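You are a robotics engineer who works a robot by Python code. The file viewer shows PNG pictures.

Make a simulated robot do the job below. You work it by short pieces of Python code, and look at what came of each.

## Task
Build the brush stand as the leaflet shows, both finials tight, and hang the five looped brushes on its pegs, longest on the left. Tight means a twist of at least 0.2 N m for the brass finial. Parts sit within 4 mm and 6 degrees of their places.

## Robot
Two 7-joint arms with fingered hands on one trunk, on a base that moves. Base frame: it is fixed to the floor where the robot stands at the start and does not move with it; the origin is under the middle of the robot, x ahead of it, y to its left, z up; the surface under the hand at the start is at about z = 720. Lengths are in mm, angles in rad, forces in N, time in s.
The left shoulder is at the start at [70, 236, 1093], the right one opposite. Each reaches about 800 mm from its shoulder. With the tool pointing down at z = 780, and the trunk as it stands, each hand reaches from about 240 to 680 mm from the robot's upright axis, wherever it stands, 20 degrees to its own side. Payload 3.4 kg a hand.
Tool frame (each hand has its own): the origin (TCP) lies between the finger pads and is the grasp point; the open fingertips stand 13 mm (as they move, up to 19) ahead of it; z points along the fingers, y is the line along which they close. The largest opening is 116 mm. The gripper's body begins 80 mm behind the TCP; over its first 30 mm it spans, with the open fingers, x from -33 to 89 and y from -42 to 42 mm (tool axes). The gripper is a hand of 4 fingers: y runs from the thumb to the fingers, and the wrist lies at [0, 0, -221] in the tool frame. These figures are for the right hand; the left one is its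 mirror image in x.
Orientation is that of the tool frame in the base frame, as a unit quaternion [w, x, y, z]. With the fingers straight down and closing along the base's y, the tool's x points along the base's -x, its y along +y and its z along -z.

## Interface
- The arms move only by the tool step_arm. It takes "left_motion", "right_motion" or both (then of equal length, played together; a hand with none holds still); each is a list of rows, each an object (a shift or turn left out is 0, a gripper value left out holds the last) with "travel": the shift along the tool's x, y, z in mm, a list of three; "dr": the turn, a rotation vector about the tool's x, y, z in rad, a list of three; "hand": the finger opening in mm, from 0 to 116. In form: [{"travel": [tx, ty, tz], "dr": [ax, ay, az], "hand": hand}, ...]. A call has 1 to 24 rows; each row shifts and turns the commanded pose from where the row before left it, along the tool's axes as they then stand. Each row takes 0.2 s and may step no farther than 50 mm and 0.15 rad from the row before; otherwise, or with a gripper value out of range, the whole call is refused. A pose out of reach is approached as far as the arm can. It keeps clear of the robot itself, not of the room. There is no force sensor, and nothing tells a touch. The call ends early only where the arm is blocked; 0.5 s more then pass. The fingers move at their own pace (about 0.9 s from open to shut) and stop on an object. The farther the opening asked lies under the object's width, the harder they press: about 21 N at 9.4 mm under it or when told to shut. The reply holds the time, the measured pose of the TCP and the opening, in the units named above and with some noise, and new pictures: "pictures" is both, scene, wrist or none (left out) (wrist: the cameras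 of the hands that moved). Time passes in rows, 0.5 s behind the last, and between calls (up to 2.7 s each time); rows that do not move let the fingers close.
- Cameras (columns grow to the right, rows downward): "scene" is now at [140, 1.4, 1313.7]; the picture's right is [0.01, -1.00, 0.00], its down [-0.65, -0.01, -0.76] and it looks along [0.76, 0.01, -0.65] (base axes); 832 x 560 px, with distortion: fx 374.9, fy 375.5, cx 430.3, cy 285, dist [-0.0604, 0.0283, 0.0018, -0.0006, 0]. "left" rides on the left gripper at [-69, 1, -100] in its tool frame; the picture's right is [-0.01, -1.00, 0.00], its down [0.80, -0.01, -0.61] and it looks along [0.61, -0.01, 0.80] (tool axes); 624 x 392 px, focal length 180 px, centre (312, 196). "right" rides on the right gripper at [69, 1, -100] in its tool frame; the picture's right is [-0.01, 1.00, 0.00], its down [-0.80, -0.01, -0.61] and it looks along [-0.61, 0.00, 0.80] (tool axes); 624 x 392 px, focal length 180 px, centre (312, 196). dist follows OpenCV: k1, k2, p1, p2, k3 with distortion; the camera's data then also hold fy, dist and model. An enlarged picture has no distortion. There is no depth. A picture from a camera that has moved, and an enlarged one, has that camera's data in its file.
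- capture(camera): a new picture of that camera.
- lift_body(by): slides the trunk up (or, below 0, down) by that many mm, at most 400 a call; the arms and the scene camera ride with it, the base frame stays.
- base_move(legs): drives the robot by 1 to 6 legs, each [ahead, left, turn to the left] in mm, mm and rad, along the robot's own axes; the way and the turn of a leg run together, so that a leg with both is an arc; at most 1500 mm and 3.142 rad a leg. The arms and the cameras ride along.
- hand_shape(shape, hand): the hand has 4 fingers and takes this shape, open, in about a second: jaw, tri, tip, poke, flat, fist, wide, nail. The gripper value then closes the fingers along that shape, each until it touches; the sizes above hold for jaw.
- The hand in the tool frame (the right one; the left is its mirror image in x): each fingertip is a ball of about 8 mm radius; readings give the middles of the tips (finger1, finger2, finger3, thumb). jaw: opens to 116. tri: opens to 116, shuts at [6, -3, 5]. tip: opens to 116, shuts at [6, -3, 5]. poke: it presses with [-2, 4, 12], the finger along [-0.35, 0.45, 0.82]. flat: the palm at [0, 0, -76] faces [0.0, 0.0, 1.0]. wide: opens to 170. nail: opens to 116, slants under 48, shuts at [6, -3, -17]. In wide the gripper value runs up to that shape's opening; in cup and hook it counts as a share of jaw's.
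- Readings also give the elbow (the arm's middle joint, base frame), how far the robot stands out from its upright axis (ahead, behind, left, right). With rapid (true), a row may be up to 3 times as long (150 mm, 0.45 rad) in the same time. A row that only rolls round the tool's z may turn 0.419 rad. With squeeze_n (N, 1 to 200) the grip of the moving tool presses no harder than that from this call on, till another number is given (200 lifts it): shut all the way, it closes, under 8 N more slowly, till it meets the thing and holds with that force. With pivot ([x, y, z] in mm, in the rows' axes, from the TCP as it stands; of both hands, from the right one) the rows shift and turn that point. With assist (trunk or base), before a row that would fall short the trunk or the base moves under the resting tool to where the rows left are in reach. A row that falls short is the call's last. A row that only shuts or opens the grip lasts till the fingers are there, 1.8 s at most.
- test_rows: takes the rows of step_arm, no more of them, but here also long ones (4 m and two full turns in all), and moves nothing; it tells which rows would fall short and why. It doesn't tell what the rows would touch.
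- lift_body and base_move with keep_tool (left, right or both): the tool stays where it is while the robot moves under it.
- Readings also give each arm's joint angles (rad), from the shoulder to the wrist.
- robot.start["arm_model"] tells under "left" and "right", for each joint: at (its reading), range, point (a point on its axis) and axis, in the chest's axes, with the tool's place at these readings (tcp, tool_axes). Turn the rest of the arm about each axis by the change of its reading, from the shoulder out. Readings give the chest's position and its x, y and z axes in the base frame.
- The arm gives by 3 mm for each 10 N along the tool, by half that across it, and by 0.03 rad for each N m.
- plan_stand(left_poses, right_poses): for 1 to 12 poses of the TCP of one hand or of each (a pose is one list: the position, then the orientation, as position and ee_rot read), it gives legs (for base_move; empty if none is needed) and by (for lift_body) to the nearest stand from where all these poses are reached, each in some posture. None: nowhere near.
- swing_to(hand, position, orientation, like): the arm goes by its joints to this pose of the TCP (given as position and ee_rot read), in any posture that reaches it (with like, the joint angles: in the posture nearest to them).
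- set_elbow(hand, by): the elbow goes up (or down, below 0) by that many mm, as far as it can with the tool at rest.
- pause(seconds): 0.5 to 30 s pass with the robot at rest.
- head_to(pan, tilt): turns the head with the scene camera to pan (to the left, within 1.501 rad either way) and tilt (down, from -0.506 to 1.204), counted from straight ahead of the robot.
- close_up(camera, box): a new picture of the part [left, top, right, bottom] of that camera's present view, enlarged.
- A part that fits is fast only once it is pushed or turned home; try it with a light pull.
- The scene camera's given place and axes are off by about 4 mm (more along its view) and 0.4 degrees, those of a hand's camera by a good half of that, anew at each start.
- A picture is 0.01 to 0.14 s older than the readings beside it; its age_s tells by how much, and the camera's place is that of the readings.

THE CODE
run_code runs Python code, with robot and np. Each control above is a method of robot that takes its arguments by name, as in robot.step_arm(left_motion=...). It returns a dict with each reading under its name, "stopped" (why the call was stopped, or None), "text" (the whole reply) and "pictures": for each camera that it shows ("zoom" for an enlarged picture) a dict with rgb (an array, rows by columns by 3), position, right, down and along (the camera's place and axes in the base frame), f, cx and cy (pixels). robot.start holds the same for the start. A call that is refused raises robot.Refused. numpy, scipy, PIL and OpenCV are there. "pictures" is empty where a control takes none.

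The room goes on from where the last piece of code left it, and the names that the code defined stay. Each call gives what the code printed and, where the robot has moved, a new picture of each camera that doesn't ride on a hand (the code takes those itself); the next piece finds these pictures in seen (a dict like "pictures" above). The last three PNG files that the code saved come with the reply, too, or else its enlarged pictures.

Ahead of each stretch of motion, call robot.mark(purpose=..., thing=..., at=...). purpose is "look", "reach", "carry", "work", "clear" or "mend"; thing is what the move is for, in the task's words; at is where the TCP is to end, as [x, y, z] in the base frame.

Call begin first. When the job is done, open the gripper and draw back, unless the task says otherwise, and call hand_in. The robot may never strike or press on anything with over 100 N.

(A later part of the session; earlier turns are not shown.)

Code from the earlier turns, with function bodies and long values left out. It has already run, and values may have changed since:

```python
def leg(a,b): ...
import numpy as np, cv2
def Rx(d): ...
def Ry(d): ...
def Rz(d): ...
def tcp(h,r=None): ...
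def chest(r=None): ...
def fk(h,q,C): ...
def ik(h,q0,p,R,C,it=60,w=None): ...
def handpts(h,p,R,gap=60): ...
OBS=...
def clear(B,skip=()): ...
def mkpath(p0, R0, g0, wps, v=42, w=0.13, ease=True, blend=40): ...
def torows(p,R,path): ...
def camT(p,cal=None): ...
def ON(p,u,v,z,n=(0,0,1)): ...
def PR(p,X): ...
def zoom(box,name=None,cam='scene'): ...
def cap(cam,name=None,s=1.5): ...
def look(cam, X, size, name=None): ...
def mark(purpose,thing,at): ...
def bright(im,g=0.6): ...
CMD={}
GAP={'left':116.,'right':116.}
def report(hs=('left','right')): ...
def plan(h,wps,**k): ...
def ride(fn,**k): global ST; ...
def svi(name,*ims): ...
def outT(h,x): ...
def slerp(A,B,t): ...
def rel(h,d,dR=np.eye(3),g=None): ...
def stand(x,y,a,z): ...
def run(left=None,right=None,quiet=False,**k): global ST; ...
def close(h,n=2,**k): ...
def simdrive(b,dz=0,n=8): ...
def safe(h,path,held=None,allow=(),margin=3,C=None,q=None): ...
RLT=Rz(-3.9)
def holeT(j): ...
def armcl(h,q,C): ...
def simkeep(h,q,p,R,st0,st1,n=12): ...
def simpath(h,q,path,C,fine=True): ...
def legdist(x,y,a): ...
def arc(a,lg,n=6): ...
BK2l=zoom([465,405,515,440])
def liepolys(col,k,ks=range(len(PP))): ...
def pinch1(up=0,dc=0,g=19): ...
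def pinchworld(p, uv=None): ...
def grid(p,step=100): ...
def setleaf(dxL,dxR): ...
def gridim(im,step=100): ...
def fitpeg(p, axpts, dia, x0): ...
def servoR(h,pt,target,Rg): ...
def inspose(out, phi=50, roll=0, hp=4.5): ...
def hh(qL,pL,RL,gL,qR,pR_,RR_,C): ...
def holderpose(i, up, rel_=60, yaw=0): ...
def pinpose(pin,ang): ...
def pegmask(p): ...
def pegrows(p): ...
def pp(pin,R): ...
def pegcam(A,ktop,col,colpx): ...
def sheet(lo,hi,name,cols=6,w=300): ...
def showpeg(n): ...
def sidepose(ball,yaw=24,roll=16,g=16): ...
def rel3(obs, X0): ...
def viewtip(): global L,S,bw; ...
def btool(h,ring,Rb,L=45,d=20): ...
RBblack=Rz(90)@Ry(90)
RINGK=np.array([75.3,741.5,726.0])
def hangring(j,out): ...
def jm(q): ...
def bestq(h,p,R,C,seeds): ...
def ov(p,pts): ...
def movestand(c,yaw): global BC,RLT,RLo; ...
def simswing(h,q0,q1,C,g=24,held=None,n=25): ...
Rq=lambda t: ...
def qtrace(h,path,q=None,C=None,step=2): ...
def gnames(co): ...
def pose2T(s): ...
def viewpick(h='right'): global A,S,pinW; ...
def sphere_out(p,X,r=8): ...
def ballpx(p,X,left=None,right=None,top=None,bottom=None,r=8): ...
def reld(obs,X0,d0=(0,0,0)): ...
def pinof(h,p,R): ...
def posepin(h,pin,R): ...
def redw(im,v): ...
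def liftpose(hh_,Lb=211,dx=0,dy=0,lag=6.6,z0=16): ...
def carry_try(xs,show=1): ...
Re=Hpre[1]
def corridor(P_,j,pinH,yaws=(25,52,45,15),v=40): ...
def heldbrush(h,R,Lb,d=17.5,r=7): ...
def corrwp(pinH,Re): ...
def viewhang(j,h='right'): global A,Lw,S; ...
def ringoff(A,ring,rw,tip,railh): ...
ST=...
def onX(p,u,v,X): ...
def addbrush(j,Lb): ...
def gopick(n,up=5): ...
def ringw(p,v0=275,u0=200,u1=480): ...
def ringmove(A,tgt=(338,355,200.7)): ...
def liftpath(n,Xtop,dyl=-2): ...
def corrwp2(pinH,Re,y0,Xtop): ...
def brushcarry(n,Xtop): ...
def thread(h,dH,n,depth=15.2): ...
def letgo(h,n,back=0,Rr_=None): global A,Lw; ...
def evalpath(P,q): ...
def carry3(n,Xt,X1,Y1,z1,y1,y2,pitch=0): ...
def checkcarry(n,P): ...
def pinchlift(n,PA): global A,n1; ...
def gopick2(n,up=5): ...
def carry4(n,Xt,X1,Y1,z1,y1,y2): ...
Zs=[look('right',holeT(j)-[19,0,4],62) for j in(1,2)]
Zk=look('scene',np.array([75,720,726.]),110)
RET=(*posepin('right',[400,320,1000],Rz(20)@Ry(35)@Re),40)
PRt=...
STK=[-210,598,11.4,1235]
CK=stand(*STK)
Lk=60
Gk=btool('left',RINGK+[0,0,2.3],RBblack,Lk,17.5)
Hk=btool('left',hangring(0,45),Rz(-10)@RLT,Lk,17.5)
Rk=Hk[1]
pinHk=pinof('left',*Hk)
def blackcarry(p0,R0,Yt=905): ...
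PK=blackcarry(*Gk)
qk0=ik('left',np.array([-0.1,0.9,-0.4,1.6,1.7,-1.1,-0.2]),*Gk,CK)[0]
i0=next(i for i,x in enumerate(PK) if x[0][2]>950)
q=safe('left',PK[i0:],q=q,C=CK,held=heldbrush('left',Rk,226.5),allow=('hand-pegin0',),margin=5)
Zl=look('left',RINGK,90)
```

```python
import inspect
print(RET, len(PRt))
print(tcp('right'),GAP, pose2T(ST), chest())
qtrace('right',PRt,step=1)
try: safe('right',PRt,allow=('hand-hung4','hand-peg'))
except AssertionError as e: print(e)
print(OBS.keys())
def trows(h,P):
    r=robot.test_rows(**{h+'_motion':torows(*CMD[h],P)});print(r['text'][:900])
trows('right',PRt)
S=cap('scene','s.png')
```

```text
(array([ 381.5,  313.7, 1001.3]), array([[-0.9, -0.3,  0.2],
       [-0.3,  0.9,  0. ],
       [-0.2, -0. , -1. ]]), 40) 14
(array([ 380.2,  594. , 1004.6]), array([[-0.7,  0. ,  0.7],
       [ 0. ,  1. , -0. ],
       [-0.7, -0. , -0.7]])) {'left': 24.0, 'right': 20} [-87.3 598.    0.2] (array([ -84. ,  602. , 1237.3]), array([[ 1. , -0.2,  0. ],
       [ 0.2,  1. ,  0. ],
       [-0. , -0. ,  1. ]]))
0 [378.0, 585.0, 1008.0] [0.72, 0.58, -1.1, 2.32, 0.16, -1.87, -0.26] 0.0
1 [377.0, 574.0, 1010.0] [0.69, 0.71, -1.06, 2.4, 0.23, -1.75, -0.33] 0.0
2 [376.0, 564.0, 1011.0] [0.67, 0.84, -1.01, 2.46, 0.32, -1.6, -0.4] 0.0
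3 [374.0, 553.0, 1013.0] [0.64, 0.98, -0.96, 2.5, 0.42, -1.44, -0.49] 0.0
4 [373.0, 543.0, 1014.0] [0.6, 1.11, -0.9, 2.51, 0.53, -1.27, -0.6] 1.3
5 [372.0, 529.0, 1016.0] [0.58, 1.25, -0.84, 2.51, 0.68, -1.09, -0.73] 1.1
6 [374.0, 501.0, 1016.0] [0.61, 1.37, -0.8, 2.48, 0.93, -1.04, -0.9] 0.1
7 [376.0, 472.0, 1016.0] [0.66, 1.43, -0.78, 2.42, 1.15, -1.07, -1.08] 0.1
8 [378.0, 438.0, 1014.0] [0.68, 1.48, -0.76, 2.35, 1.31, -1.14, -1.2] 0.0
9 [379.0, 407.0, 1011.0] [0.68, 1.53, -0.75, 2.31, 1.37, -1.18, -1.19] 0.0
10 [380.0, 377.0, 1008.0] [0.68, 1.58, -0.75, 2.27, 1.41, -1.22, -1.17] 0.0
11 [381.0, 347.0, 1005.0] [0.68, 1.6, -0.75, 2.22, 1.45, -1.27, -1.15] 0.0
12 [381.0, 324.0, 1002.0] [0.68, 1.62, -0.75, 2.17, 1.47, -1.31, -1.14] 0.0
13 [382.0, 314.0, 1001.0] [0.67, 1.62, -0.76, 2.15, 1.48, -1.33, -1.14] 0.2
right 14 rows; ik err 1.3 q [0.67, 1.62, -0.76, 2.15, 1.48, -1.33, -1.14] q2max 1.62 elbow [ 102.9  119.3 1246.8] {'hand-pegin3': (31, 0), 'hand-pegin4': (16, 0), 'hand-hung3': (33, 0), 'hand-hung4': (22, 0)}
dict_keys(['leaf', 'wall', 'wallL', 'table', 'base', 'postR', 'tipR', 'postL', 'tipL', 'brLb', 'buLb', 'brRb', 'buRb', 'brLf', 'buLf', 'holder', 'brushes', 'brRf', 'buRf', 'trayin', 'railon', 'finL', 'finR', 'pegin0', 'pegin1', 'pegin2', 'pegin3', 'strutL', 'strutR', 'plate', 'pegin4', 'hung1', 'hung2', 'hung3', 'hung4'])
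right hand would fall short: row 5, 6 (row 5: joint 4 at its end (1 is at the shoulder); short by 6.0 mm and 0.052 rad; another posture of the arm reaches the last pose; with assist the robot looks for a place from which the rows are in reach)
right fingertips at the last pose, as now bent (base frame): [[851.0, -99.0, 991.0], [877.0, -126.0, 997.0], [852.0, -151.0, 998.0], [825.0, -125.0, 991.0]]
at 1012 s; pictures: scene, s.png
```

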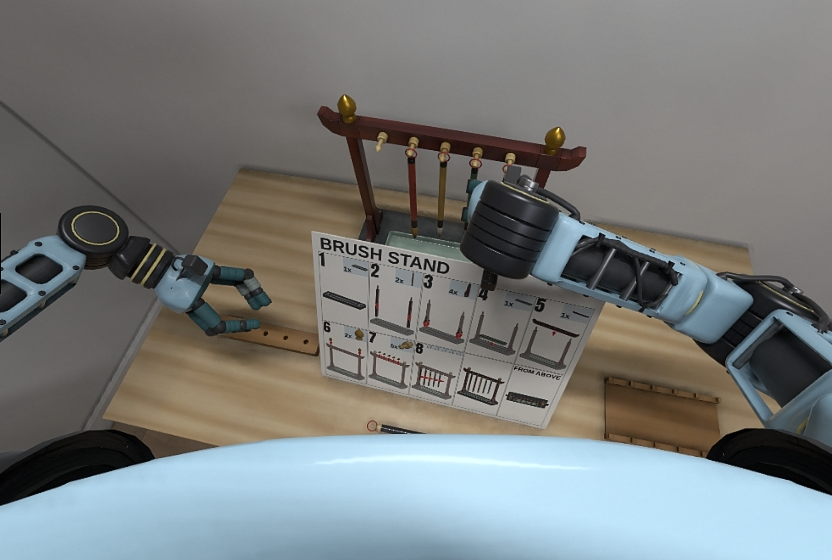

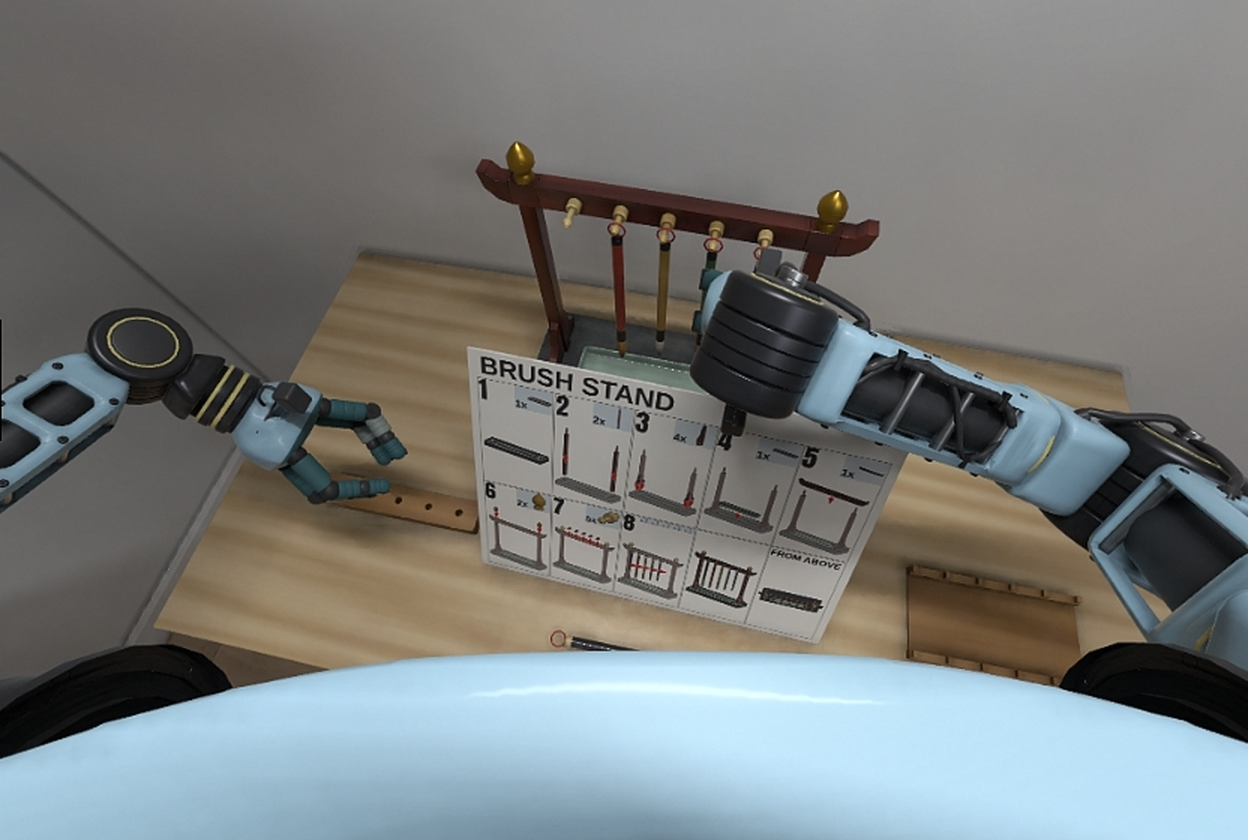

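```python
p0,R0=CMD['right'];pn0=pinof('right',p0,R0);print(pn0,R0)
def mkret(a1,a2):
    Rt=RET[1]
    wp=[(*posepin('right',pn0+[-2,-25,4],slerp(R0,Rt,a1)),24),(*posepin('right',pn0+[0,-75,8],slerp(R0,Rt,a2)),30),(*posepin('right',pn0+[2,-160,6],slerp(R0,Rt,0.95)),36),(RET[0],Rt,40)]
    return mkpath(p0,R0,GAP['right'],wp,v=36,w=0.11,blend=20)
for a1,a2 in((0.3,0.65),(0.35,0.75),(0.4,0.85)):
    P=mkret(a1,a2);print(a1,a2,evalpath(P,np.array(ST['right_joint angles'])))
    try: safe('right',P)
    except AssertionError as e: print(e)
    trows('right',P)
```

```text
[ 395.9  590.5 1017.4] [[-0.7  0.   0.7]
 [ 0.   1.  -0. ]
 [-0.7 -0.  -0.7]]
0.3 0.65 (np.float64(0.2), np.float64(1.2), np.float64(1.75), np.float64(2.32), [0.1, 1.75, -0.24, 2.15, 1.56, -1.2, -1.13], (213, 'wall'))
right 12 rows; ik err 0.2 q [0.1, 1.75, -0.24, 2.15, 1.56, -1.2, -1.13] q2max 1.75 elbow [ 106.1  123.8 1282.2] {'hand-pegin3': (31, 0), 'hand-pegin4': (15, 0), 'hand-hung3': (34, 0), 'hand-hung4': (21, 0)}
every row is in reach
right fingertips at the last pose, as now bent (base frame): [[851.0, -99.0, 991.0], [878.0, -126.0, 997.0], [852.0, -151.0, 998.0], [826.0, -125.0, 991.0]]
0.35 0.75 (np.float64(0.2), np.float64(1.2), np.float64(1.75), np.float64(2.31), [0.1, 1.75, -0.24, 2.15, 1.56, -1.2, -1.13], (213, 'wall'))
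right 12 rows; ik err 0.2 q [0.1, 1.75, -0.24, 2.15, 1.56, -1.2, -1.13] q2max 1.75 elbow [ 106.1  123.8 1282.3] {'hand-pegin3': (31, 0), 'hand-pegin4': (15, 0), 'hand-hung3': (33, 0), 'hand-hung4': (21, 0)}
every row is in reach
right fingertips at the last pose, as now bent (base frame): [[851.0, -99.0, 991.0], [877.0, -126.0, 997.0], [852.0, -151.0, 998.0], [825.0, -125.0, 991.0]]
0.4 0.85 (np.float64(0.2), np.float64(1.46), np.float64(1.48), np.float64(2.3), [-0.21, 1.38, 0.23, 2.15, 1.35, -1.53, -1.17], (214, 'wall'))
right 13 rows; ik err 0.2 q [-0.21, 1.38, 0.23, 2.15, 1.35, -1.53, -1.17] q2max 1.48 elbow [ 100.5  123.  1188.9] {'hand-pegin3': (30, 0), 'hand-pegin4': (15, 0), 'hand-hung3': (32, 0), 'hand-hung4': (21, 0)}
every row is in reach
right fingertips at the last pose, as now bent (base frame): [[851.0, -99.0, 991.0], [878.0, -126.0, 997.0], [852.0, -151.0, 998.0], [826.0, -124.0, 991.0]]
at 1012 s; pictures: scene
```

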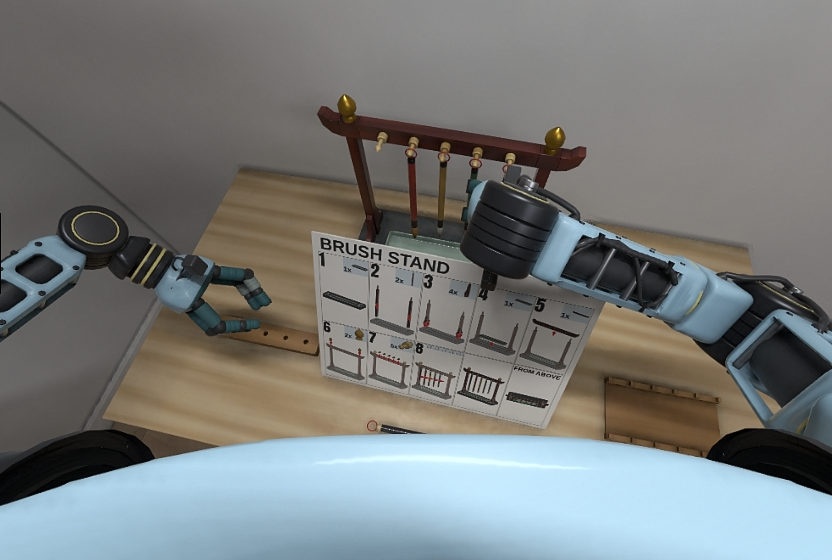

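```python
P=mkret(0.35,0.75)
mark('clear','blue brush',RET[0])
run(right=P)
STK=[-210,598,11.4,1235]
C=simdrive([STK[0],STK[1],np.radians(STK[2])])
S=look('scene',holeT(2)-[25,0,110],200);svi('b.png',bright(S['rgb'],0.7))
```

```text
right at [380.5 314.2 998. ] off cmd [-1.   0.5 -3.3] mrad [-2.4 -0.  -9.6] gap 37.0 q [0.6, 1.63, -0.68, 2.17, 1.48, -1.32, -1.12] elbow [ 104.2  115.8 1247.6]
drive {'lefthandleaf': (68, np.float64(0.0))} okstand True
at 1016 s; pictures: scene, b.png
```

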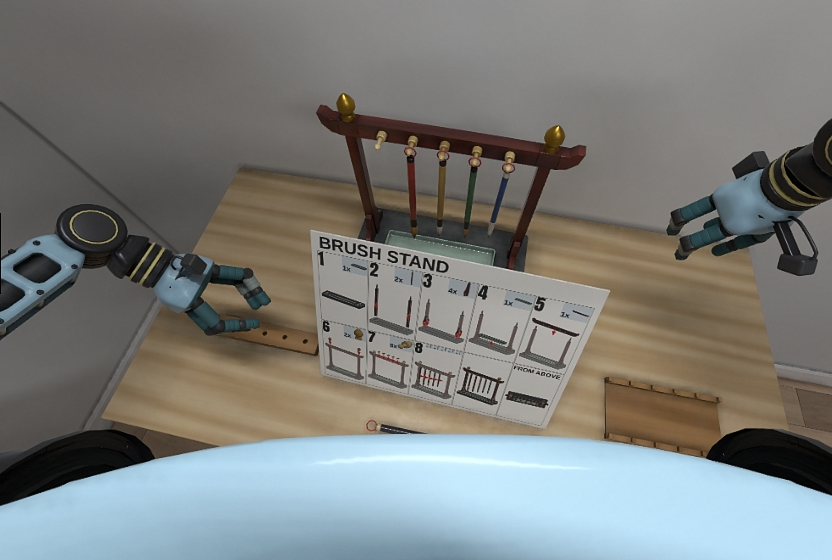

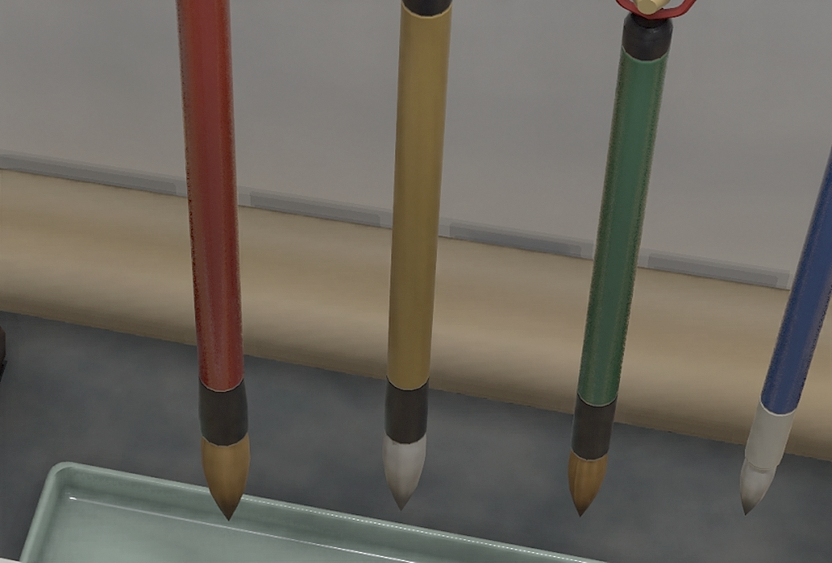

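```python
print('Gk',Gk,'RBblack',RBblack,'pinHk',pinHk,'Rk',Rk,holeT(0),holeT(1))
print({k:(np.round(OBS[k][0],1).tolist(),np.round(OBS[k][2],1).tolist()) for k in('strutL','leaf','plate','holder','brushes','trayin','postL','pegin0')})
np.set_printoptions(precision=2,suppress=True)
print(OBS['strutL'][1],OBS['leaf'][1])
C=simdrive([STK[0],STK[1],np.radians(STK[2])])
q=np.array(ST['left_joint angles']);p,R,_,_=fk('left',q,C);print(p,R)
s_=Gk[1][:,2]
wp=[(Gk[0]-70*s_+[0,0,25],Gk[1],26),(Gk[0]+[0,6,16],Gk[1],26)]
Pa=mkpath(p,R,24,wp);q1=qtrace('left',Pa,q=q,C=C,step=1)
q1,_,_=ik('left',q1,*Gk,C)
Pc=blackcarry(*Gk);q2=qtrace('left',Pc,q=q1,C=C,step=1)
```

```text
Gk (array([ 75.3, 718.6, 747.1]), array([[ 0. ,  1. , -0. ],
       [ 0.5, -0. , -0.9],
       [-0.9,  0. , -0.5]])) RBblack [[ 0. -1.  0.]
 [ 0.  0.  1.]
 [-1.  0.  0.]] pinHk [ 409.8  784.6 1009.2] Rk [[ 0.8 -0.2  0.5]
 [-0.2 -1.  -0.1]
 [ 0.5  0.  -0.9]] [ 454.8  783.6 1026.7] [ 453.7  735.6 1026.7]
{'strutL': ([220.2, 768.9, 805.4], [75, 2, 112]), 'leaf': ([213.5, 644.0, 853.0], [3, 211, 154]), 'plate': ([231.5, 643.4, 720.0], [97.0, 211.0, 1.5]), 'holder': ([196.6, 990.0, 730.0], [20.0, 106.0, 10.5]), 'brushes': ([165, 235, 733], [118, 108, 13]), 'trayin': ([437.1, 687.7, 754.0], [25, 115, 9]), 'postL': ([465.6, 837.4, 880.0], [9, 9, 133]), 'pegin0': ([437.8, 784.0, 1026.7], [17, 5, 5])}
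[[ 0.96  0.03 -0.27]
 [-0.03  1.    0.01]
 [ 0.27  0.    0.96]] [[ 0.87  0.03  0.5 ]
 [-0.03  1.   -0.02]
 [-0.5   0.    0.87]]
drive {'lefthandleaf': (68, np.float64(0.0))} okstand True
[ 63.44 943.35 882.35] [[-0.03  1.   -0.03]
 [ 0.72 -0.   -0.69]
 [-0.69 -0.04 -0.72]]
0 [65.0, 925.0, 874.0] [-0.05, 1.18, -0.33, 1.76, 1.92, -1.33, -0.09] 0.0
1 [67.0, 890.0, 858.0] [-0.03, 1.09, -0.38, 1.76, 1.89, -1.3, -0.08] 0.0
2 [70.0, 856.0, 842.0] [-0.02, 1.0, -0.44, 1.75, 1.86, -1.26, -0.09] 0.0
3 [72.0, 822.0, 827.0] [-0.01, 0.91, -0.49, 1.72, 1.83, -1.23, -0.11] 0.0
4 [74.0, 788.0, 810.0] [0.0, 0.81, -0.54, 1.67, 1.8, -1.2, -0.13] 0.0
5 [75.0, 757.0, 789.0] [0.01, 0.72, -0.59, 1.61, 1.76, -1.16, -0.16] 0.0
6 [75.0, 735.0, 771.0] [0.03, 0.66, -0.63, 1.56, 1.71, -1.13, -0.17] 0.0
7 [75.0, 725.0, 763.0] [0.03, 0.62, -0.65, 1.54, 1.69, -1.12, -0.17] 0.0
0 [75.0, 719.0, 750.0] [0.04, 0.59, -0.67, 1.49, 1.68, -1.11, -0.2] 0.0
1 [75.0, 718.0, 756.0] [0.04, 0.61, -0.67, 1.53, 1.66, -1.1, -0.16] 0.1
2 [75.0, 718.0, 761.0] [0.04, 0.63, -0.68, 1.57, 1.64, -1.09, -0.12] 0.1
3 [75.0, 718.0, 765.0] [0.04, 0.64, -0.68, 1.6, 1.62, -1.08, -0.08] 0.1
4 [75.0, 717.0, 767.0] [0.04, 0.65, -0.68, 1.62, 1.61, -1.07, -0.06] 0.0
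5 [75.0, 733.0, 779.0] [0.04, 0.71, -0.68, 1.7, 1.57, -1.08, 0.01] 0.0
6 [75.0, 761.0, 800.0] [0.05, 0.82, -0.65, 1.83, 1.52, -1.1, 0.14] 0.0
7 [75.0, 789.0, 822.0] [0.07, 0.92, -0.63, 1.94, 1.47, -1.13, 0.26] 0.0
8 [75.0, 817.0, 845.0] [0.1, 1.02, -0.6, 2.04, 1.43, -1.19, 0.37] 0.0
9 [75.0, 840.0, 867.0] [0.15, 1.09, -0.59, 2.12, 1.37, -1.27, 0.48] 0.0
10 [75.0, 857.0, 887.0] [0.21, 1.12, -0.59, 2.19, 1.32, -1.37, 0.58] 0.0
11 [75.0, 870.0, 905.0] [0.29, 1.12, -0.61, 2.25, 1.25, -1.49, 0.67] 0.0
12 [75.0, 877.0, 919.0] [0.37, 1.09, -0.65, 2.3, 1.17, -1.63, 0.75] 0.0
13 [75.0, 882.0, 931.0] [0.46, 1.03, -0.7, 2.33, 1.09, -1.78, 0.82] 0.0
14 [75.0, 884.0, 941.0] [0.53, 0.96, -0.78, 2.35, 1.0, -1.93, 0.87] 0.0
15 [75.0, 885.0, 948.0] [0.71, 0.93, -0.98, 2.35, 0.98, -2.01, 0.97] 0.0
16 [75.0, 886.0, 954.0] [1.02, 0.92, -1.32, 2.34, 1.04, -2.01, 1.12] 0.0
17 [76.0, 887.0, 961.0] [1.29, 0.84, -1.61, 2.32, 1.12, -2.0, 1.24] 0.2
18 [86.0, 891.0, 971.0] [1.33, 0.86, -1.62, 2.34, 1.08, -1.99, 1.12] 0.0
19 [96.0, 896.0, 980.0] [1.37, 0.89, -1.62, 2.37, 1.05, -1.96, 0.98] 0.0
20 [107.0, 901.0, 990.0] [1.41, 0.94, -1.62, 2.39, 1.03, -1.92, 0.84] 0.0
21 [121.0, 905.0, 996.0] [1.43, 0.97, -1.63, 2.39, 1.0, -1.86, 0.68] 0.0
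22 [139.0, 908.0, 999.0] [1.46, 1.0, -1.63, 2.37, 0.97, -1.78, 0.52] 0.0
23 [158.0, 911.0, 1002.0] [1.47, 1.03, -1.63, 2.35, 0.95, -1.7, 0.36] 0.0
24 [177.0, 914.0, 1005.0] [1.49, 1.06, -1.63, 2.31, 0.94, -1.61, 0.2] 0.0
25 [195.0, 917.0, 1008.0] [1.5, 1.08, -1.63, 2.27, 0.95, -1.52, 0.04] 0.0
26 [214.0, 921.0, 1012.0] [1.51, 1.09, -1.62, 2.22, 0.97, -1.42, -0.13] 0.0
27 [233.0, 923.0, 1014.0] [1.52, 1.1, -1.62, 2.16, 1.0, -1.33, -0.3] 0.0
28 [254.0, 921.0, 1016.0] [1.52, 1.08, -1.61, 2.08, 1.05, -1.25, -0.47] 0.0
29 [276.0, 919.0, 1016.0] [1.53, 1.05, -1.61, 1.98, 1.11, -1.17, -0.65] 0.0
30 [298.0, 917.0, 1017.0] [1.53, 1.01, -1.6, 1.88, 1.19, -1.1, -0.84] 0.0
31 [321.0, 913.0, 1018.0] [1.52, 0.95, -1.59, 1.76, 1.28, -1.05, -1.05] 0.0
32 [341.0, 884.0, 1017.0] [1.52, 0.84, -1.59, 1.68, 1.29, -1.05, -1.06] 0.0
33 [356.0, 852.0, 1016.0] [1.52, 0.73, -1.6, 1.62, 1.26, -1.06, -1.0] 0.0
34 [372.0, 821.0, 1013.0] [1.52, 0.61, -1.6, 1.53, 1.24, -1.07, -0.96] 0.0
35 [385.0, 799.0, 1007.0] [1.51, 0.52, -1.61, 1.45, 1.23, -1.06, -0.95] 0.0
36 [391.0, 788.0, 1004.0] [1.51, 0.48, -1.61, 1.41, 1.23, -1.06, -0.94] 0.3
at 1016 s; pictures: none, as the robot has not moved
```

```python
from scipy.spatial.transform import Rotation as Rot_
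def blackcarry(p0,R0,Yt=900,ps=(0,0,0,0,0,3,9,17,26,35,44),dx=25):
    pn=pinof('left',p0,R0);Lb=244-17.5;z0=2;wp=[]
    for s,psi in zip((0.04,0.1,0.2,0.34,0.5,0.64,0.77,0.87,0.94,1.0,1.06),ps):
        hh_=s*Lb-z0;t=np.degrees(np.arcsin(min(s,0.94)))+(20*min((s-0.94)/0.12,1) if s>0.94 else 0)
        t-=2*(1-np.clip((s-1.0)/0.06,0,1));u=np.clip((s-0.1)/0.9,0,1);t=max(t,0)
        b=Rx(t)@[0,-1,0]
        wp.append((*posepin('left',pn+[dx*np.clip((s-0.94)/0.12,0,1)**2*0.4,(Yt-pn[1])*np.sin(u*np.pi/2),hh_],Rot_.from_rotvec(b*np.radians(psi)).as_matrix()@Rx(t)@R0),0))
    Ru=wp[-1][1]
    wp+=[(*posepin('left',[130,Yt+15,1005],slerp(Ru,Rk,0.3)),0),(*posepin('left',[250,Yt+25,1022],slerp(Ru,Rk,0.75)),0),(*posepin('left',[345,Yt+5,1024],Rk),0),(*posepin('left',[388,pinHk[1]+35,1020],Rk),0),(*posepin('left',pinHk,Rk),0)]
    pa=mkpath(p0,R0,0,wp[:2],v=7,w=0.05)
    return [(p,R,0) for p,R,g in pa+mkpath(*pa[-1],wp[2:],v=36,w=0.125,blend=20)]
Pc=blackcarry(*Gk);q2=qtrace('left',Pc,q=q1,C=C,step=1)
HB=heldbrush('left',Rk,244-17.5+5)
try: safe('left',Pc,held=HB,allow=('hand-table','held-table'),C=C,q=q1)
except AssertionError as e: print(e)
try: safe('left',Pa,allow=('hand-table',),C=C,q=q)
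except AssertionError as e: print(e)
for i in(0,2,4,5,6,7,8):
    B=handpts('left',Pc[i][0],Pc[i][1],12);print(i,{k:round(v) for k,v in clear(B).items() if v<60})
```

```text
0 [75.0, 719.0, 750.0] [0.04, 0.59, -0.67, 1.49, 1.68, -1.11, -0.2] 0.0
1 [75.0, 718.0, 756.0] [0.04, 0.61, -0.67, 1.53, 1.66, -1.1, -0.16] 0.1
2 [75.0, 718.0, 761.0] [0.04, 0.63, -0.68, 1.57, 1.64, -1.09, -0.12] 0.1
3 [75.0, 718.0, 765.0] [0.04, 0.64, -0.68, 1.6, 1.62, -1.08, -0.08] 0.1
4 [75.0, 717.0, 767.0] [0.04, 0.65, -0.68, 1.62, 1.61, -1.07, -0.06] 0.0
5 [75.0, 733.0, 779.0] [0.04, 0.71, -0.68, 1.7, 1.57, -1.08, 0.02] 0.0
6 [75.0, 760.0, 800.0] [0.05, 0.82, -0.66, 1.83, 1.52, -1.1, 0.14] 0.0
7 [75.0, 787.0, 822.0] [0.07, 0.92, -0.63, 1.94, 1.47, -1.13, 0.26] 0.0
8 [75.0, 814.0, 845.0] [0.11, 1.01, -0.61, 2.04, 1.42, -1.19, 0.38] 0.0
9 [75.0, 835.0, 866.0] [0.14, 1.09, -0.59, 2.13, 1.36, -1.25, 0.47] 0.0
10 [74.0, 852.0, 885.0] [0.18, 1.14, -0.58, 2.22, 1.3, -1.31, 0.53] 0.0
11 [73.0, 863.0, 900.0] [0.22, 1.17, -0.58, 2.3, 1.23, -1.37, 0.57] 0.0
12 [72.0, 871.0, 913.0] [0.25, 1.19, -0.6, 2.37, 1.15, -1.44, 0.59] 0.0
13 [70.0, 875.0, 924.0] [0.29, 1.19, -0.62, 2.43, 1.07, -1.51, 0.59] 0.0
14 [69.0, 879.0, 932.0] [0.32, 1.18, -0.66, 2.49, 0.98, -1.58, 0.57] 0.0
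15 [68.0, 881.0, 938.0] [0.36, 1.14, -0.7, 2.51, 0.89, -1.66, 0.52] 3.8
16 [67.0, 882.0, 944.0] [0.42, 1.09, -0.78, 2.51, 0.81, -1.74, 0.46] 10.8
17 [67.0, 883.0, 949.0] [0.51, 1.05, -0.88, 2.51, 0.73, -1.81, 0.41] 16.3
18 [69.0, 885.0, 954.0] [0.64, 1.02, -1.04, 2.51, 0.67, -1.87, 0.39] 18.7
19 [71.0, 886.0, 959.0] [0.83, 1.0, -1.25, 2.51, 0.65, -1.9, 0.4] 19.6
20 [84.0, 892.0, 972.0] [1.15, 1.06, -1.51, 2.51, 0.75, -1.78, 0.36] 20.7
21 [100.0, 900.0, 987.0] [1.61, 1.13, -1.87, 2.51, 0.89, -1.56, 0.28] 19.5
22 [121.0, 907.0, 1000.0] [1.95, 1.18, -2.15, 2.51, 0.96, -1.37, 0.13] 11.6
23 [152.0, 912.0, 1005.0] [1.98, 1.23, -2.15, 2.48, 0.96, -1.28, -0.06] 0.0
24 [183.0, 917.0, 1010.0] [1.99, 1.21, -2.14, 2.36, 1.03, -1.17, -0.26] 0.0
25 [215.0, 922.0, 1014.0] [1.99, 1.17, -2.13, 2.24, 1.12, -1.06, -0.46] 0.0
26 [250.0, 921.0, 1017.0] [1.98, 1.09, -2.12, 2.09, 1.22, -0.97, -0.65] 0.0
27 [284.0, 916.0, 1018.0] [1.94, 0.99, -2.1, 1.94, 1.33, -0.89, -0.81] 0.0
28 [318.0, 908.0, 1018.0] [1.9, 0.89, -2.07, 1.77, 1.45, -0.84, -0.99] 0.0
29 [340.0, 882.0, 1017.0] [1.87, 0.78, -2.05, 1.68, 1.48, -0.83, -1.0] 0.0
30 [356.0, 851.0, 1016.0] [1.85, 0.66, -2.03, 1.62, 1.47, -0.83, -0.94] 0.0
31 [372.0, 820.0, 1013.0] [1.82, 0.55, -2.01, 1.53, 1.48, -0.84, -0.9] 0.0
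32 [385.0, 798.0, 1007.0] [1.79, 0.46, -2.0, 1.45, 1.48, -0.84, -0.89] 0.0
33 [391.0, 788.0, 1004.0] [1.78, 0.42, -2.0, 1.41, 1.49, -0.83, -0.89] 0.0
left 34 rows; ik err 20.7 q [1.78, 0.42, -2.0, 1.41, 1.49, -0.83, -0.89] q2max 1.23 elbow [  43.19  979.36 1277.89] {'hand-leaf': (27, 0), 'hand-table': (3, 0), 'hand-pegin0': (8, 33), 'hand-pegin1': (26, 33), 'hand-strutL': (8, 6), 'hand-plate': (29, 0), 'hand-hung1': (29, 33), 'held-table': (2, 15), 'held-base': (26, 33), 'held-buLf': (32, 31), 'held-trayin': (13, 33), 'held-pegin0': (10, 33), 'held-pegin1': (34, 33)}
('too close', {}, np.float64(20.740617887451513))
left 8 rows; ik err 0.0 q [0.03, 0.62, -0.65, 1.54, 1.69, -1.12, -0.17] q2max 1.18 elbow [-189.73  991.52 1004.11] {'hand-leaf': (26, 7), 'hand-table': (16, 7), 'hand-strutL': (6, 5)}
0 {'leaf': 23, 'table': 3, 'strutL': 22, 'plate': 27}
2 {'leaf': 30, 'table': 14, 'strutL': 19, 'plate': 38}
4 {'leaf': 33, 'table': 20, 'strutL': 18, 'plate': 45}
5 {'leaf': 41, 'table': 32, 'strutL': 12, 'plate': 54}
6 {'leaf': 54, 'table': 55, 'strutL': 4}
7 {'strutL': 15}
8 {'strutL': 32}
at 1016 s; pictures: none, as the robot has not moved
```

```python
def blackcarry(p0,R0,Yt=900,k=0.3,dx=25,x1=150,f1=0.25):
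    pn=pinof('left',p0,R0);Lb=244-17.5;z0=2;wp=[];ps=np.array((0,0,0,0,0,3,9,17,26,35,44))*k
    for s,psi in zip((0.04,0.1,0.2,0.34,0.5,0.64,0.77,0.87,0.94,1.0,1.06),ps):
        hh_=s*Lb-z0;t=np.degrees(np.arcsin(min(s,0.94)))+(20*min((s-0.94)/0.12,1) if s>0.94 else 0)
        t-=2*(1-np.clip((s-1.0)/0.06,0,1));u=np.clip((s-0.1)/0.9,0,1);t=max(t,0)
        b=Rx(t)@[0,-1,0]
        wp.append((*posepin('left',pn+[dx*np.clip((s-0.64)/0.42,0,1)**2,(Yt-pn[1])*np.sin(u*np.pi/2),hh_],Rot_.from_rotvec(b*np.radians(psi)).as_matrix()@Rx(t)@R0),0))
    Ru=wp[-1][1]
    wp+=[(*posepin('left',[x1,Yt+15,1005],slerp(Ru,Rk,f1)),0),(*posepin('left',[260,Yt+25,1022],slerp(Ru,Rk,0.72)),0),(*posepin('left',[345,Yt+5,1024],Rk),0),(*posepin('left',[388,pinHk[1]+35,1020],Rk),0),(*posepin('left',pinHk,Rk),0)]
    pa=mkpath(p0,R0,0,wp[:2],v=7,w=0.05)
    return [(p,R,0) for p,R,g in pa+mkpath(*pa[-1],wp[2:],v=36,w=0.125,blend=20)]
def ev(P,q,C):
    err=0;q4=0;q6=0;dq=0
    for p,R,g in P:
        qn,ep,er=ik('left',q,p,R,C);dq=max(dq,np.abs(qn-q).max());q=qn;err=max(err,ep);q4=max(q4,q[3]);q6=max(q6,abs(q[5]))
    return round(err,1),round(q4,2),round(q6,2),round(dq,2),len(P)
for Yt in(890,910):
  for k in(0,0.2,0.4):
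    for dx in(20,40):
        print(Yt,k,dx,ev(blackcarry(*Gk,Yt=Yt,k=k,dx=dx),q1,C))
```

```text
890 0 20 (np.float64(0.3), np.float64(2.31), np.float64(2.01), np.float64(0.29), 37)
890 0 40 (np.float64(0.3), np.float64(2.28), np.float64(2.01), np.float64(0.28), 37)
890 0.2 20 (np.float64(0.3), np.float64(2.35), np.float64(2.01), np.float64(0.31), 35)
890 0.2 40 (np.float64(0.3), np.float64(2.33), np.float64(2.01), np.float64(0.29), 35)
890 0.4 20 (np.float64(0.3), np.float64(2.4), np.float64(2.01), np.float64(0.3), 35)
890 0.4 40 (np.float64(0.3), np.float64(2.38), np.float64(2.01), np.float64(0.28), 35)
910 0 20 (np.float64(0.3), np.float64(2.31), np.float64(2.01), np.float64(0.32), 37)
910 0 40 (np.float64(0.3), np.float64(2.29), np.float64(2.01), np.float64(0.3), 37)
910 0.2 20 (np.float64(0.3), np.float64(2.35), np.float64(2.01), np.float64(0.33), 36)
910 0.2 40 (np.float64(0.3), np.float64(2.34), np.float64(2.01), np.float64(0.31), 36)
910 0.4 20 (np.float64(0.3), np.float64(2.41), np.float64(2.01), np.float64(0.34), 35)
910 0.4 40 (np.float64(0.3), np.float64(2.39), np.float64(2.01), np.float64(0.31), 35)
at 1016 s; pictures: none, as the robot has not moved
```

```python
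mark('reach','black brush',[63,943,882])
ride(robot.base_move,legs=[leg(pose2T(ST),[STK[0],STK[1],np.radians(STK[2])])])
print(pose2T(ST),chest()[0]);report()
S=look('scene',RINGK+[0,-15,0],60);A=look('left',RINGK+[0,-15,0],60)
svi('a.png',bright(A['rgb'],0.7));svi('b.png',bright(S['rgb'],0.7))
print(PR(S,np.array([RINGK,RINGK+[0,-9,0],RINGK+[0,9,0],RINGK+[9,0,0],RINGK+[-9,0,0]])).round(),PR(A,np.array([RINGK,RINGK+[0,-9,0],RINGK+[0,9,0],RINGK+[9,0,0],RINGK+[-9,0,0]])).round())
```

```text
robot [-204.83  600.01    0.2 ] 0.2 chest z 1234.4
[-204.83  600.01    0.2 ] [-207.   601.5 1234.4]
left at [ 66.74 947.24 880.6 ] off cmd [-1.02  2.06  0.79] mrad [2.69 2.69 0.5 ] gap 21.5 q [-0.05, 1.23, -0.31, 1.76, 1.94, -1.35, -0.1] elbow [-219.22 1099.48 1132.8 ]
right at [ 257.94  315.95 1000.7 ] off cmd [-1.01  0.48 -3.33] mrad [-2.39 -0.04 -9.6 ] gap 37.0 q [0.6, 1.63, -0.68, 2.17, 1.48, -1.32, -1.12] elbow [ -18.35  117.18 1250.4 ]
[[301. 262.]
 [370. 276.]
 [232. 248.]
 [318. 193.]
 [283. 331.]] [[310. 328.]
 [310. 247.]
 [309. 409.]
 [221. 324.]
 [397. 332.]]
at 1017 s; pictures: scene, a.png, b.png
```

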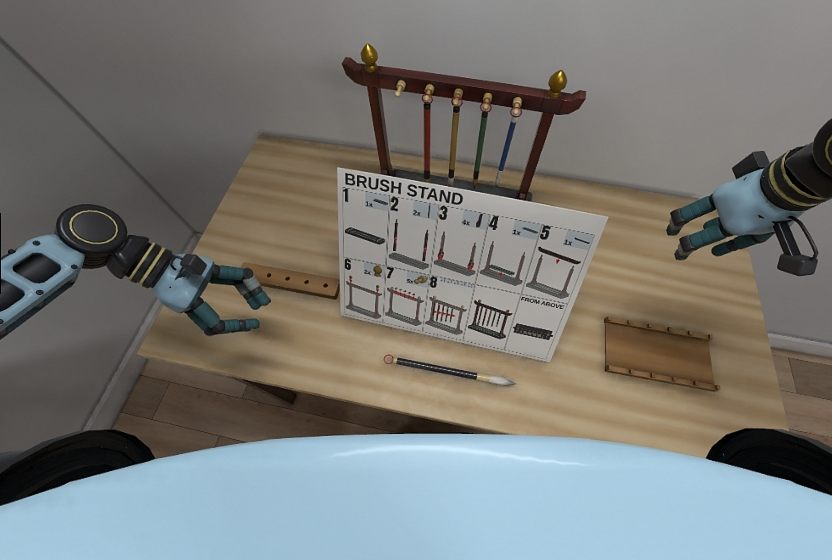

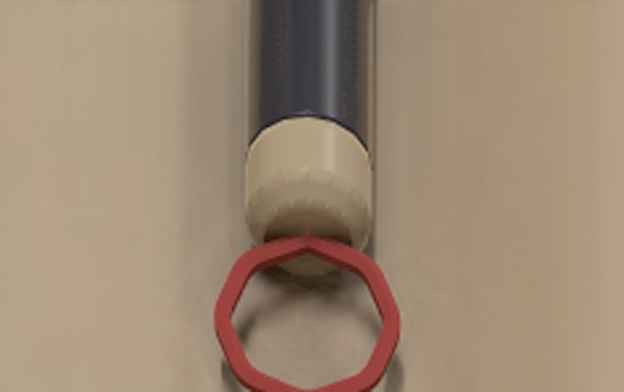

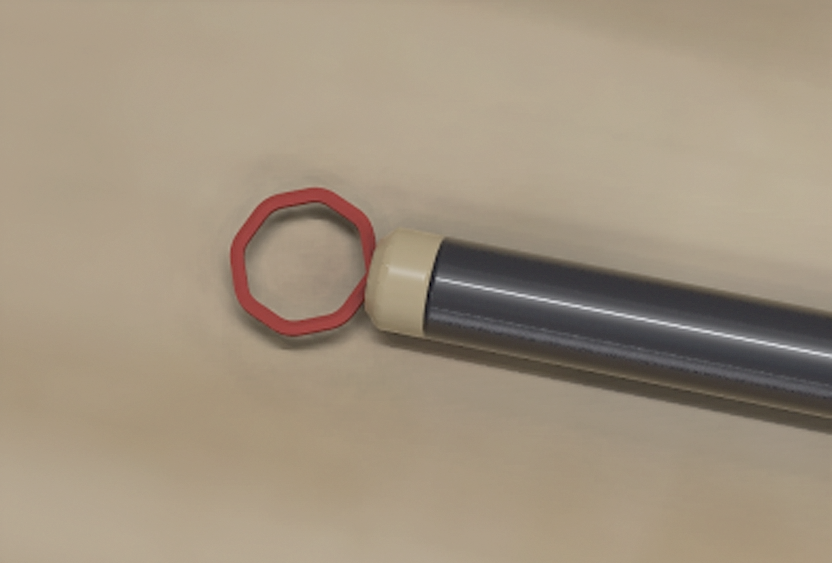

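```python
s_=Gk[1][:,2]
p,R=CMD['left']
wp=[(Gk[0]-70*s_+[0,0,25],Gk[1],28),(Gk[0]+[0,4,17],Gk[1],28)]
Pa=mkpath(p,R,GAP['left'],wp)
safe('left',Pa,allow=('hand-table','hand-strutL'));trows('left',Pa)
mark('reach','black brush',Gk[0])
run(left=Pa)
viewpick('left')
print(PR(A,np.array([RINGK,RINGK+[0,-17.5,0],RINGK+[0,-60,0]])).round(),PR(S,np.array([RINGK,RINGK+[0,-17.5,0],RINGK+[0,-60,0]])).round())
```

```text
left 8 rows; ik err 0.0 q [0.03, 0.62, -0.66, 1.56, 1.68, -1.11, -0.16] q2max 1.16 elbow [-189.38  994.24 1002.99] {'hand-leaf': (26, 7), 'hand-table': (17, 7), 'hand-strutL': (5, 5)}
every row is in reach
left fingertips at the last pose, as now bent (base frame): [[1083.0, 303.0, 777.0], [1100.0, 311.0, 744.0], [1083.0, 346.0, 744.0], [1066.0, 339.0, 776.0]]
left at [ 74.7  723.51 763.2 ] off cmd [-0.6   0.93 -0.9 ] mrad [9.1  5.31 3.2 ] gap 24.5 q [0.01, 0.63, -0.65, 1.57, 1.67, -1.11, -0.15] elbow [-190.75  993.63 1004.2 ]
pinch [ 74.58 729.11 744.45] [[-19.6, 21.7, 5.3], [18.4, 21.7, 4.9], [19.3, -21.5, 5.2], [-17.5, -21.1, 5.1]]
A [[45.0, -159.0], [86.0, 215.0], [537.0, 222.0], [582.0, -130.0]] 1400.1 304.2 164.8 S [[595.0, 95.0], [458.0, 146.0], [373.0, 486.0], [503.0, 447.0]]
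[[302. 393.]
 [303. 235.]
 [305. -98.]] [[332. 329.]
 [467. 356.]
 [798. 422.]]
at 1019 s; pictures: scene, a.png, b.png
```

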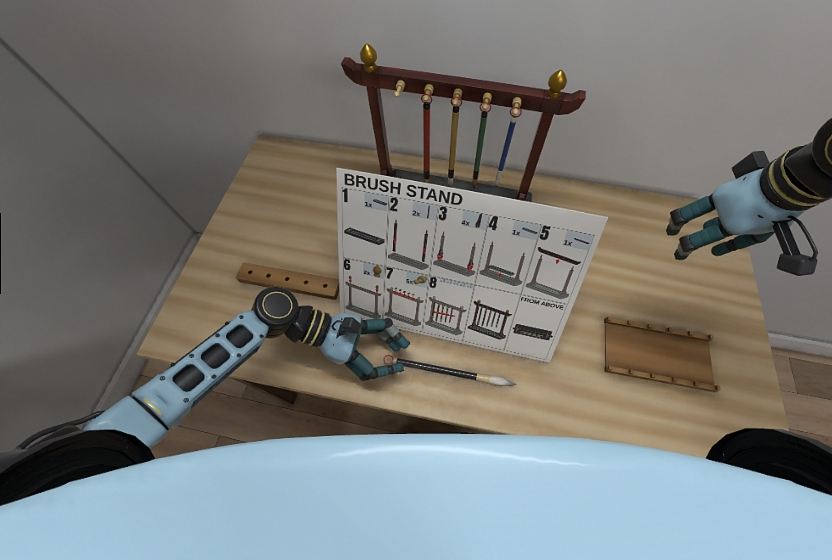

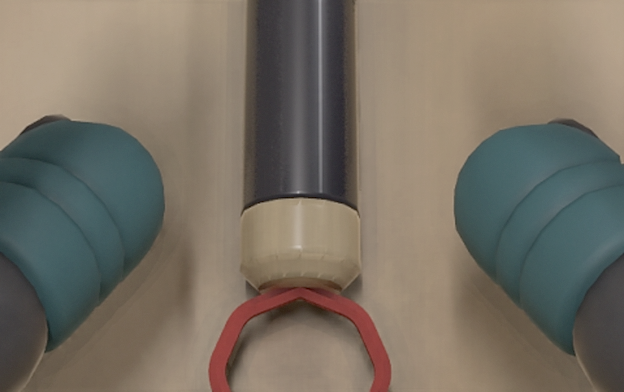

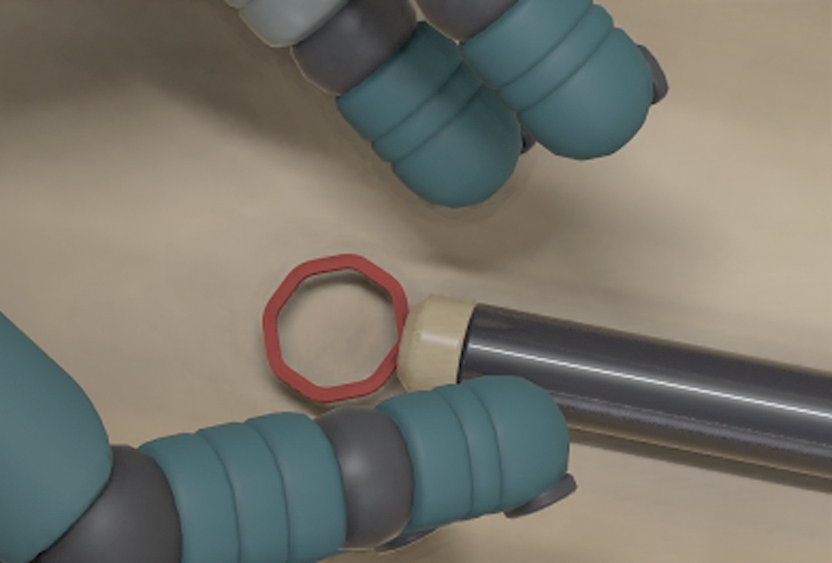

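```python
A2=zoom([263,200,343,270],cam='left');svi('a.png',bright(A2['rgb'],0.65))
r=ringw(A2,v0=0,u0=0,u1=700);print(r,A2['f'],A2['cx'],A2['cy'],A2['rgb'].shape)
im=cv2.GaussianBlur(A2['rgb'].astype(np.float32),(0,0),0.8);m=(im[...,0]-im[...,1])/np.maximum(im[...,0],1)>0.42
ys,xs=np.nonzero(m);print(ys.min(),ys.max())
c,M=camT(A2);D=A2['f']*19.3/r[2];Rg=c+M@np.array([(r[3]-A2['cx'])/A2['f'],((r[4]+r[5])/2-A2['cy'])/A2['f'],1])*D
print(D,Rg,pinW, pinof('left',*CMD['left']))
for z in(724,726,728,730):
    print(z,[ON(A2,uv,z).round(1) for uv in((r[0],r[4]),(r[1],r[5]),(r[3],ys.min()),(r[3],ys.max()))])
```

```text
(294, 424, 131, 359.0, 126, 127) 1005.2 362.4 -22.4 (392, 624, 3)
62 193
148.09435114503816 [ 75.61 739.04 725.11] [ 74.58 729.11 744.45] [ 75.3 728.  745.3]
Traceback (most recent call last):
  File "code457", line 8, in <module>
    print(z,[ON(A2,uv,z).round(1) for uv in((r[0],r[4]),(r[1],r[5]),(r[3],ys.min()),(r[3],ys.max()))])
             ~~^^^^^^^^^
TypeError: ON() missing 1 required positional argument: 'z'
at 1019 s; pictures: a.png
```

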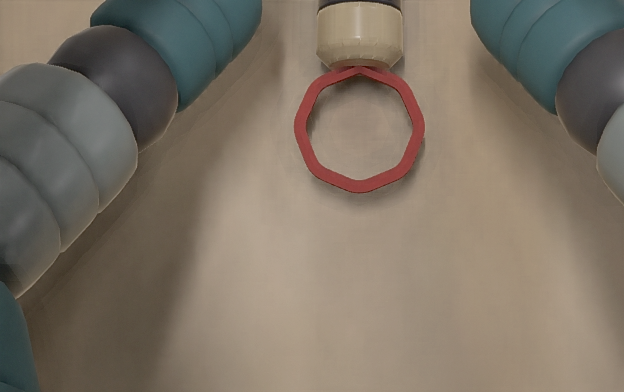

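```python
S=look('scene',pinW+[8,4,-5],50);im=bright(S['rgb'],0.65).copy()
tips=np.array([outT('left',np.array(t,float)) for t in ST['left_fingertips']])
c,M=camT(S)
for t in tips:
    uv=PR(S,t[None])[0];rr=8*S['f']/((t-c)@M[:,2]);cv2.circle(im,(int(round(uv[0])),int(round(uv[1]))),int(round(rr)),(255,255,0),1)
for z,col in((725,(0,255,0)),(728.8,(0,255,255))):
    pts=np.array([[75.6+9.65*np.cos(a),740.5+9.65*np.sin(a),z] for a in np.arange(8)*np.pi/4])
    cv2.polylines(im,[PR(S,pts).round().astype(np.int32)],True,col,1)
svi('b.png',im)
```

```text
at 1019 s; pictures: b.png
```

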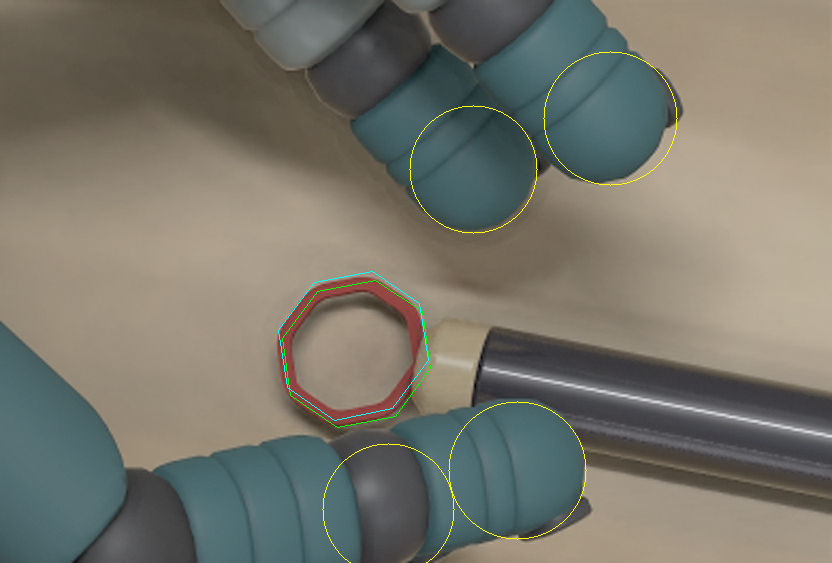

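```python
d=np.array([1.0,-6.1,-15.6])
mark('reach','black brush',CMD['left'][0]+d)
run(left=[rel('left',d*[1,0.7,0.5],g=25),rel('left',d*[1,1,0.88],g=23),rel('left',d,g=21)],quiet=True)
close('left',squeeze_n=6)
viewpick('left')
```

```text
left at [ 75.91 717.48 748.4 ] off cmd [-0.39  1.01 -0.1 ] mrad [7.79 7.38 2.01] gap 2.1 q [0.03, 0.58, -0.66, 1.5, 1.66, -1.1, -0.18] elbow [-187.35  984.11 1000.4 ]
pinch [ 75.76 723.06 729.64] [[-19.2, 6.1, 3.1], [19.0, 11.7, 4.6], [18.9, -11.9, 4.3], [-17.4, -5.9, 3.6]]
A [[233.0, -155.0], [184.0, 212.0], [432.0, 215.0], [386.0, -135.0]] 1400.1 304.2 164.8 S [[555.0, 219.0], [441.0, 226.0], [395.0, 407.0], [529.0, 319.0]]
at 1023 s; pictures: scene, a.png, b.png
```

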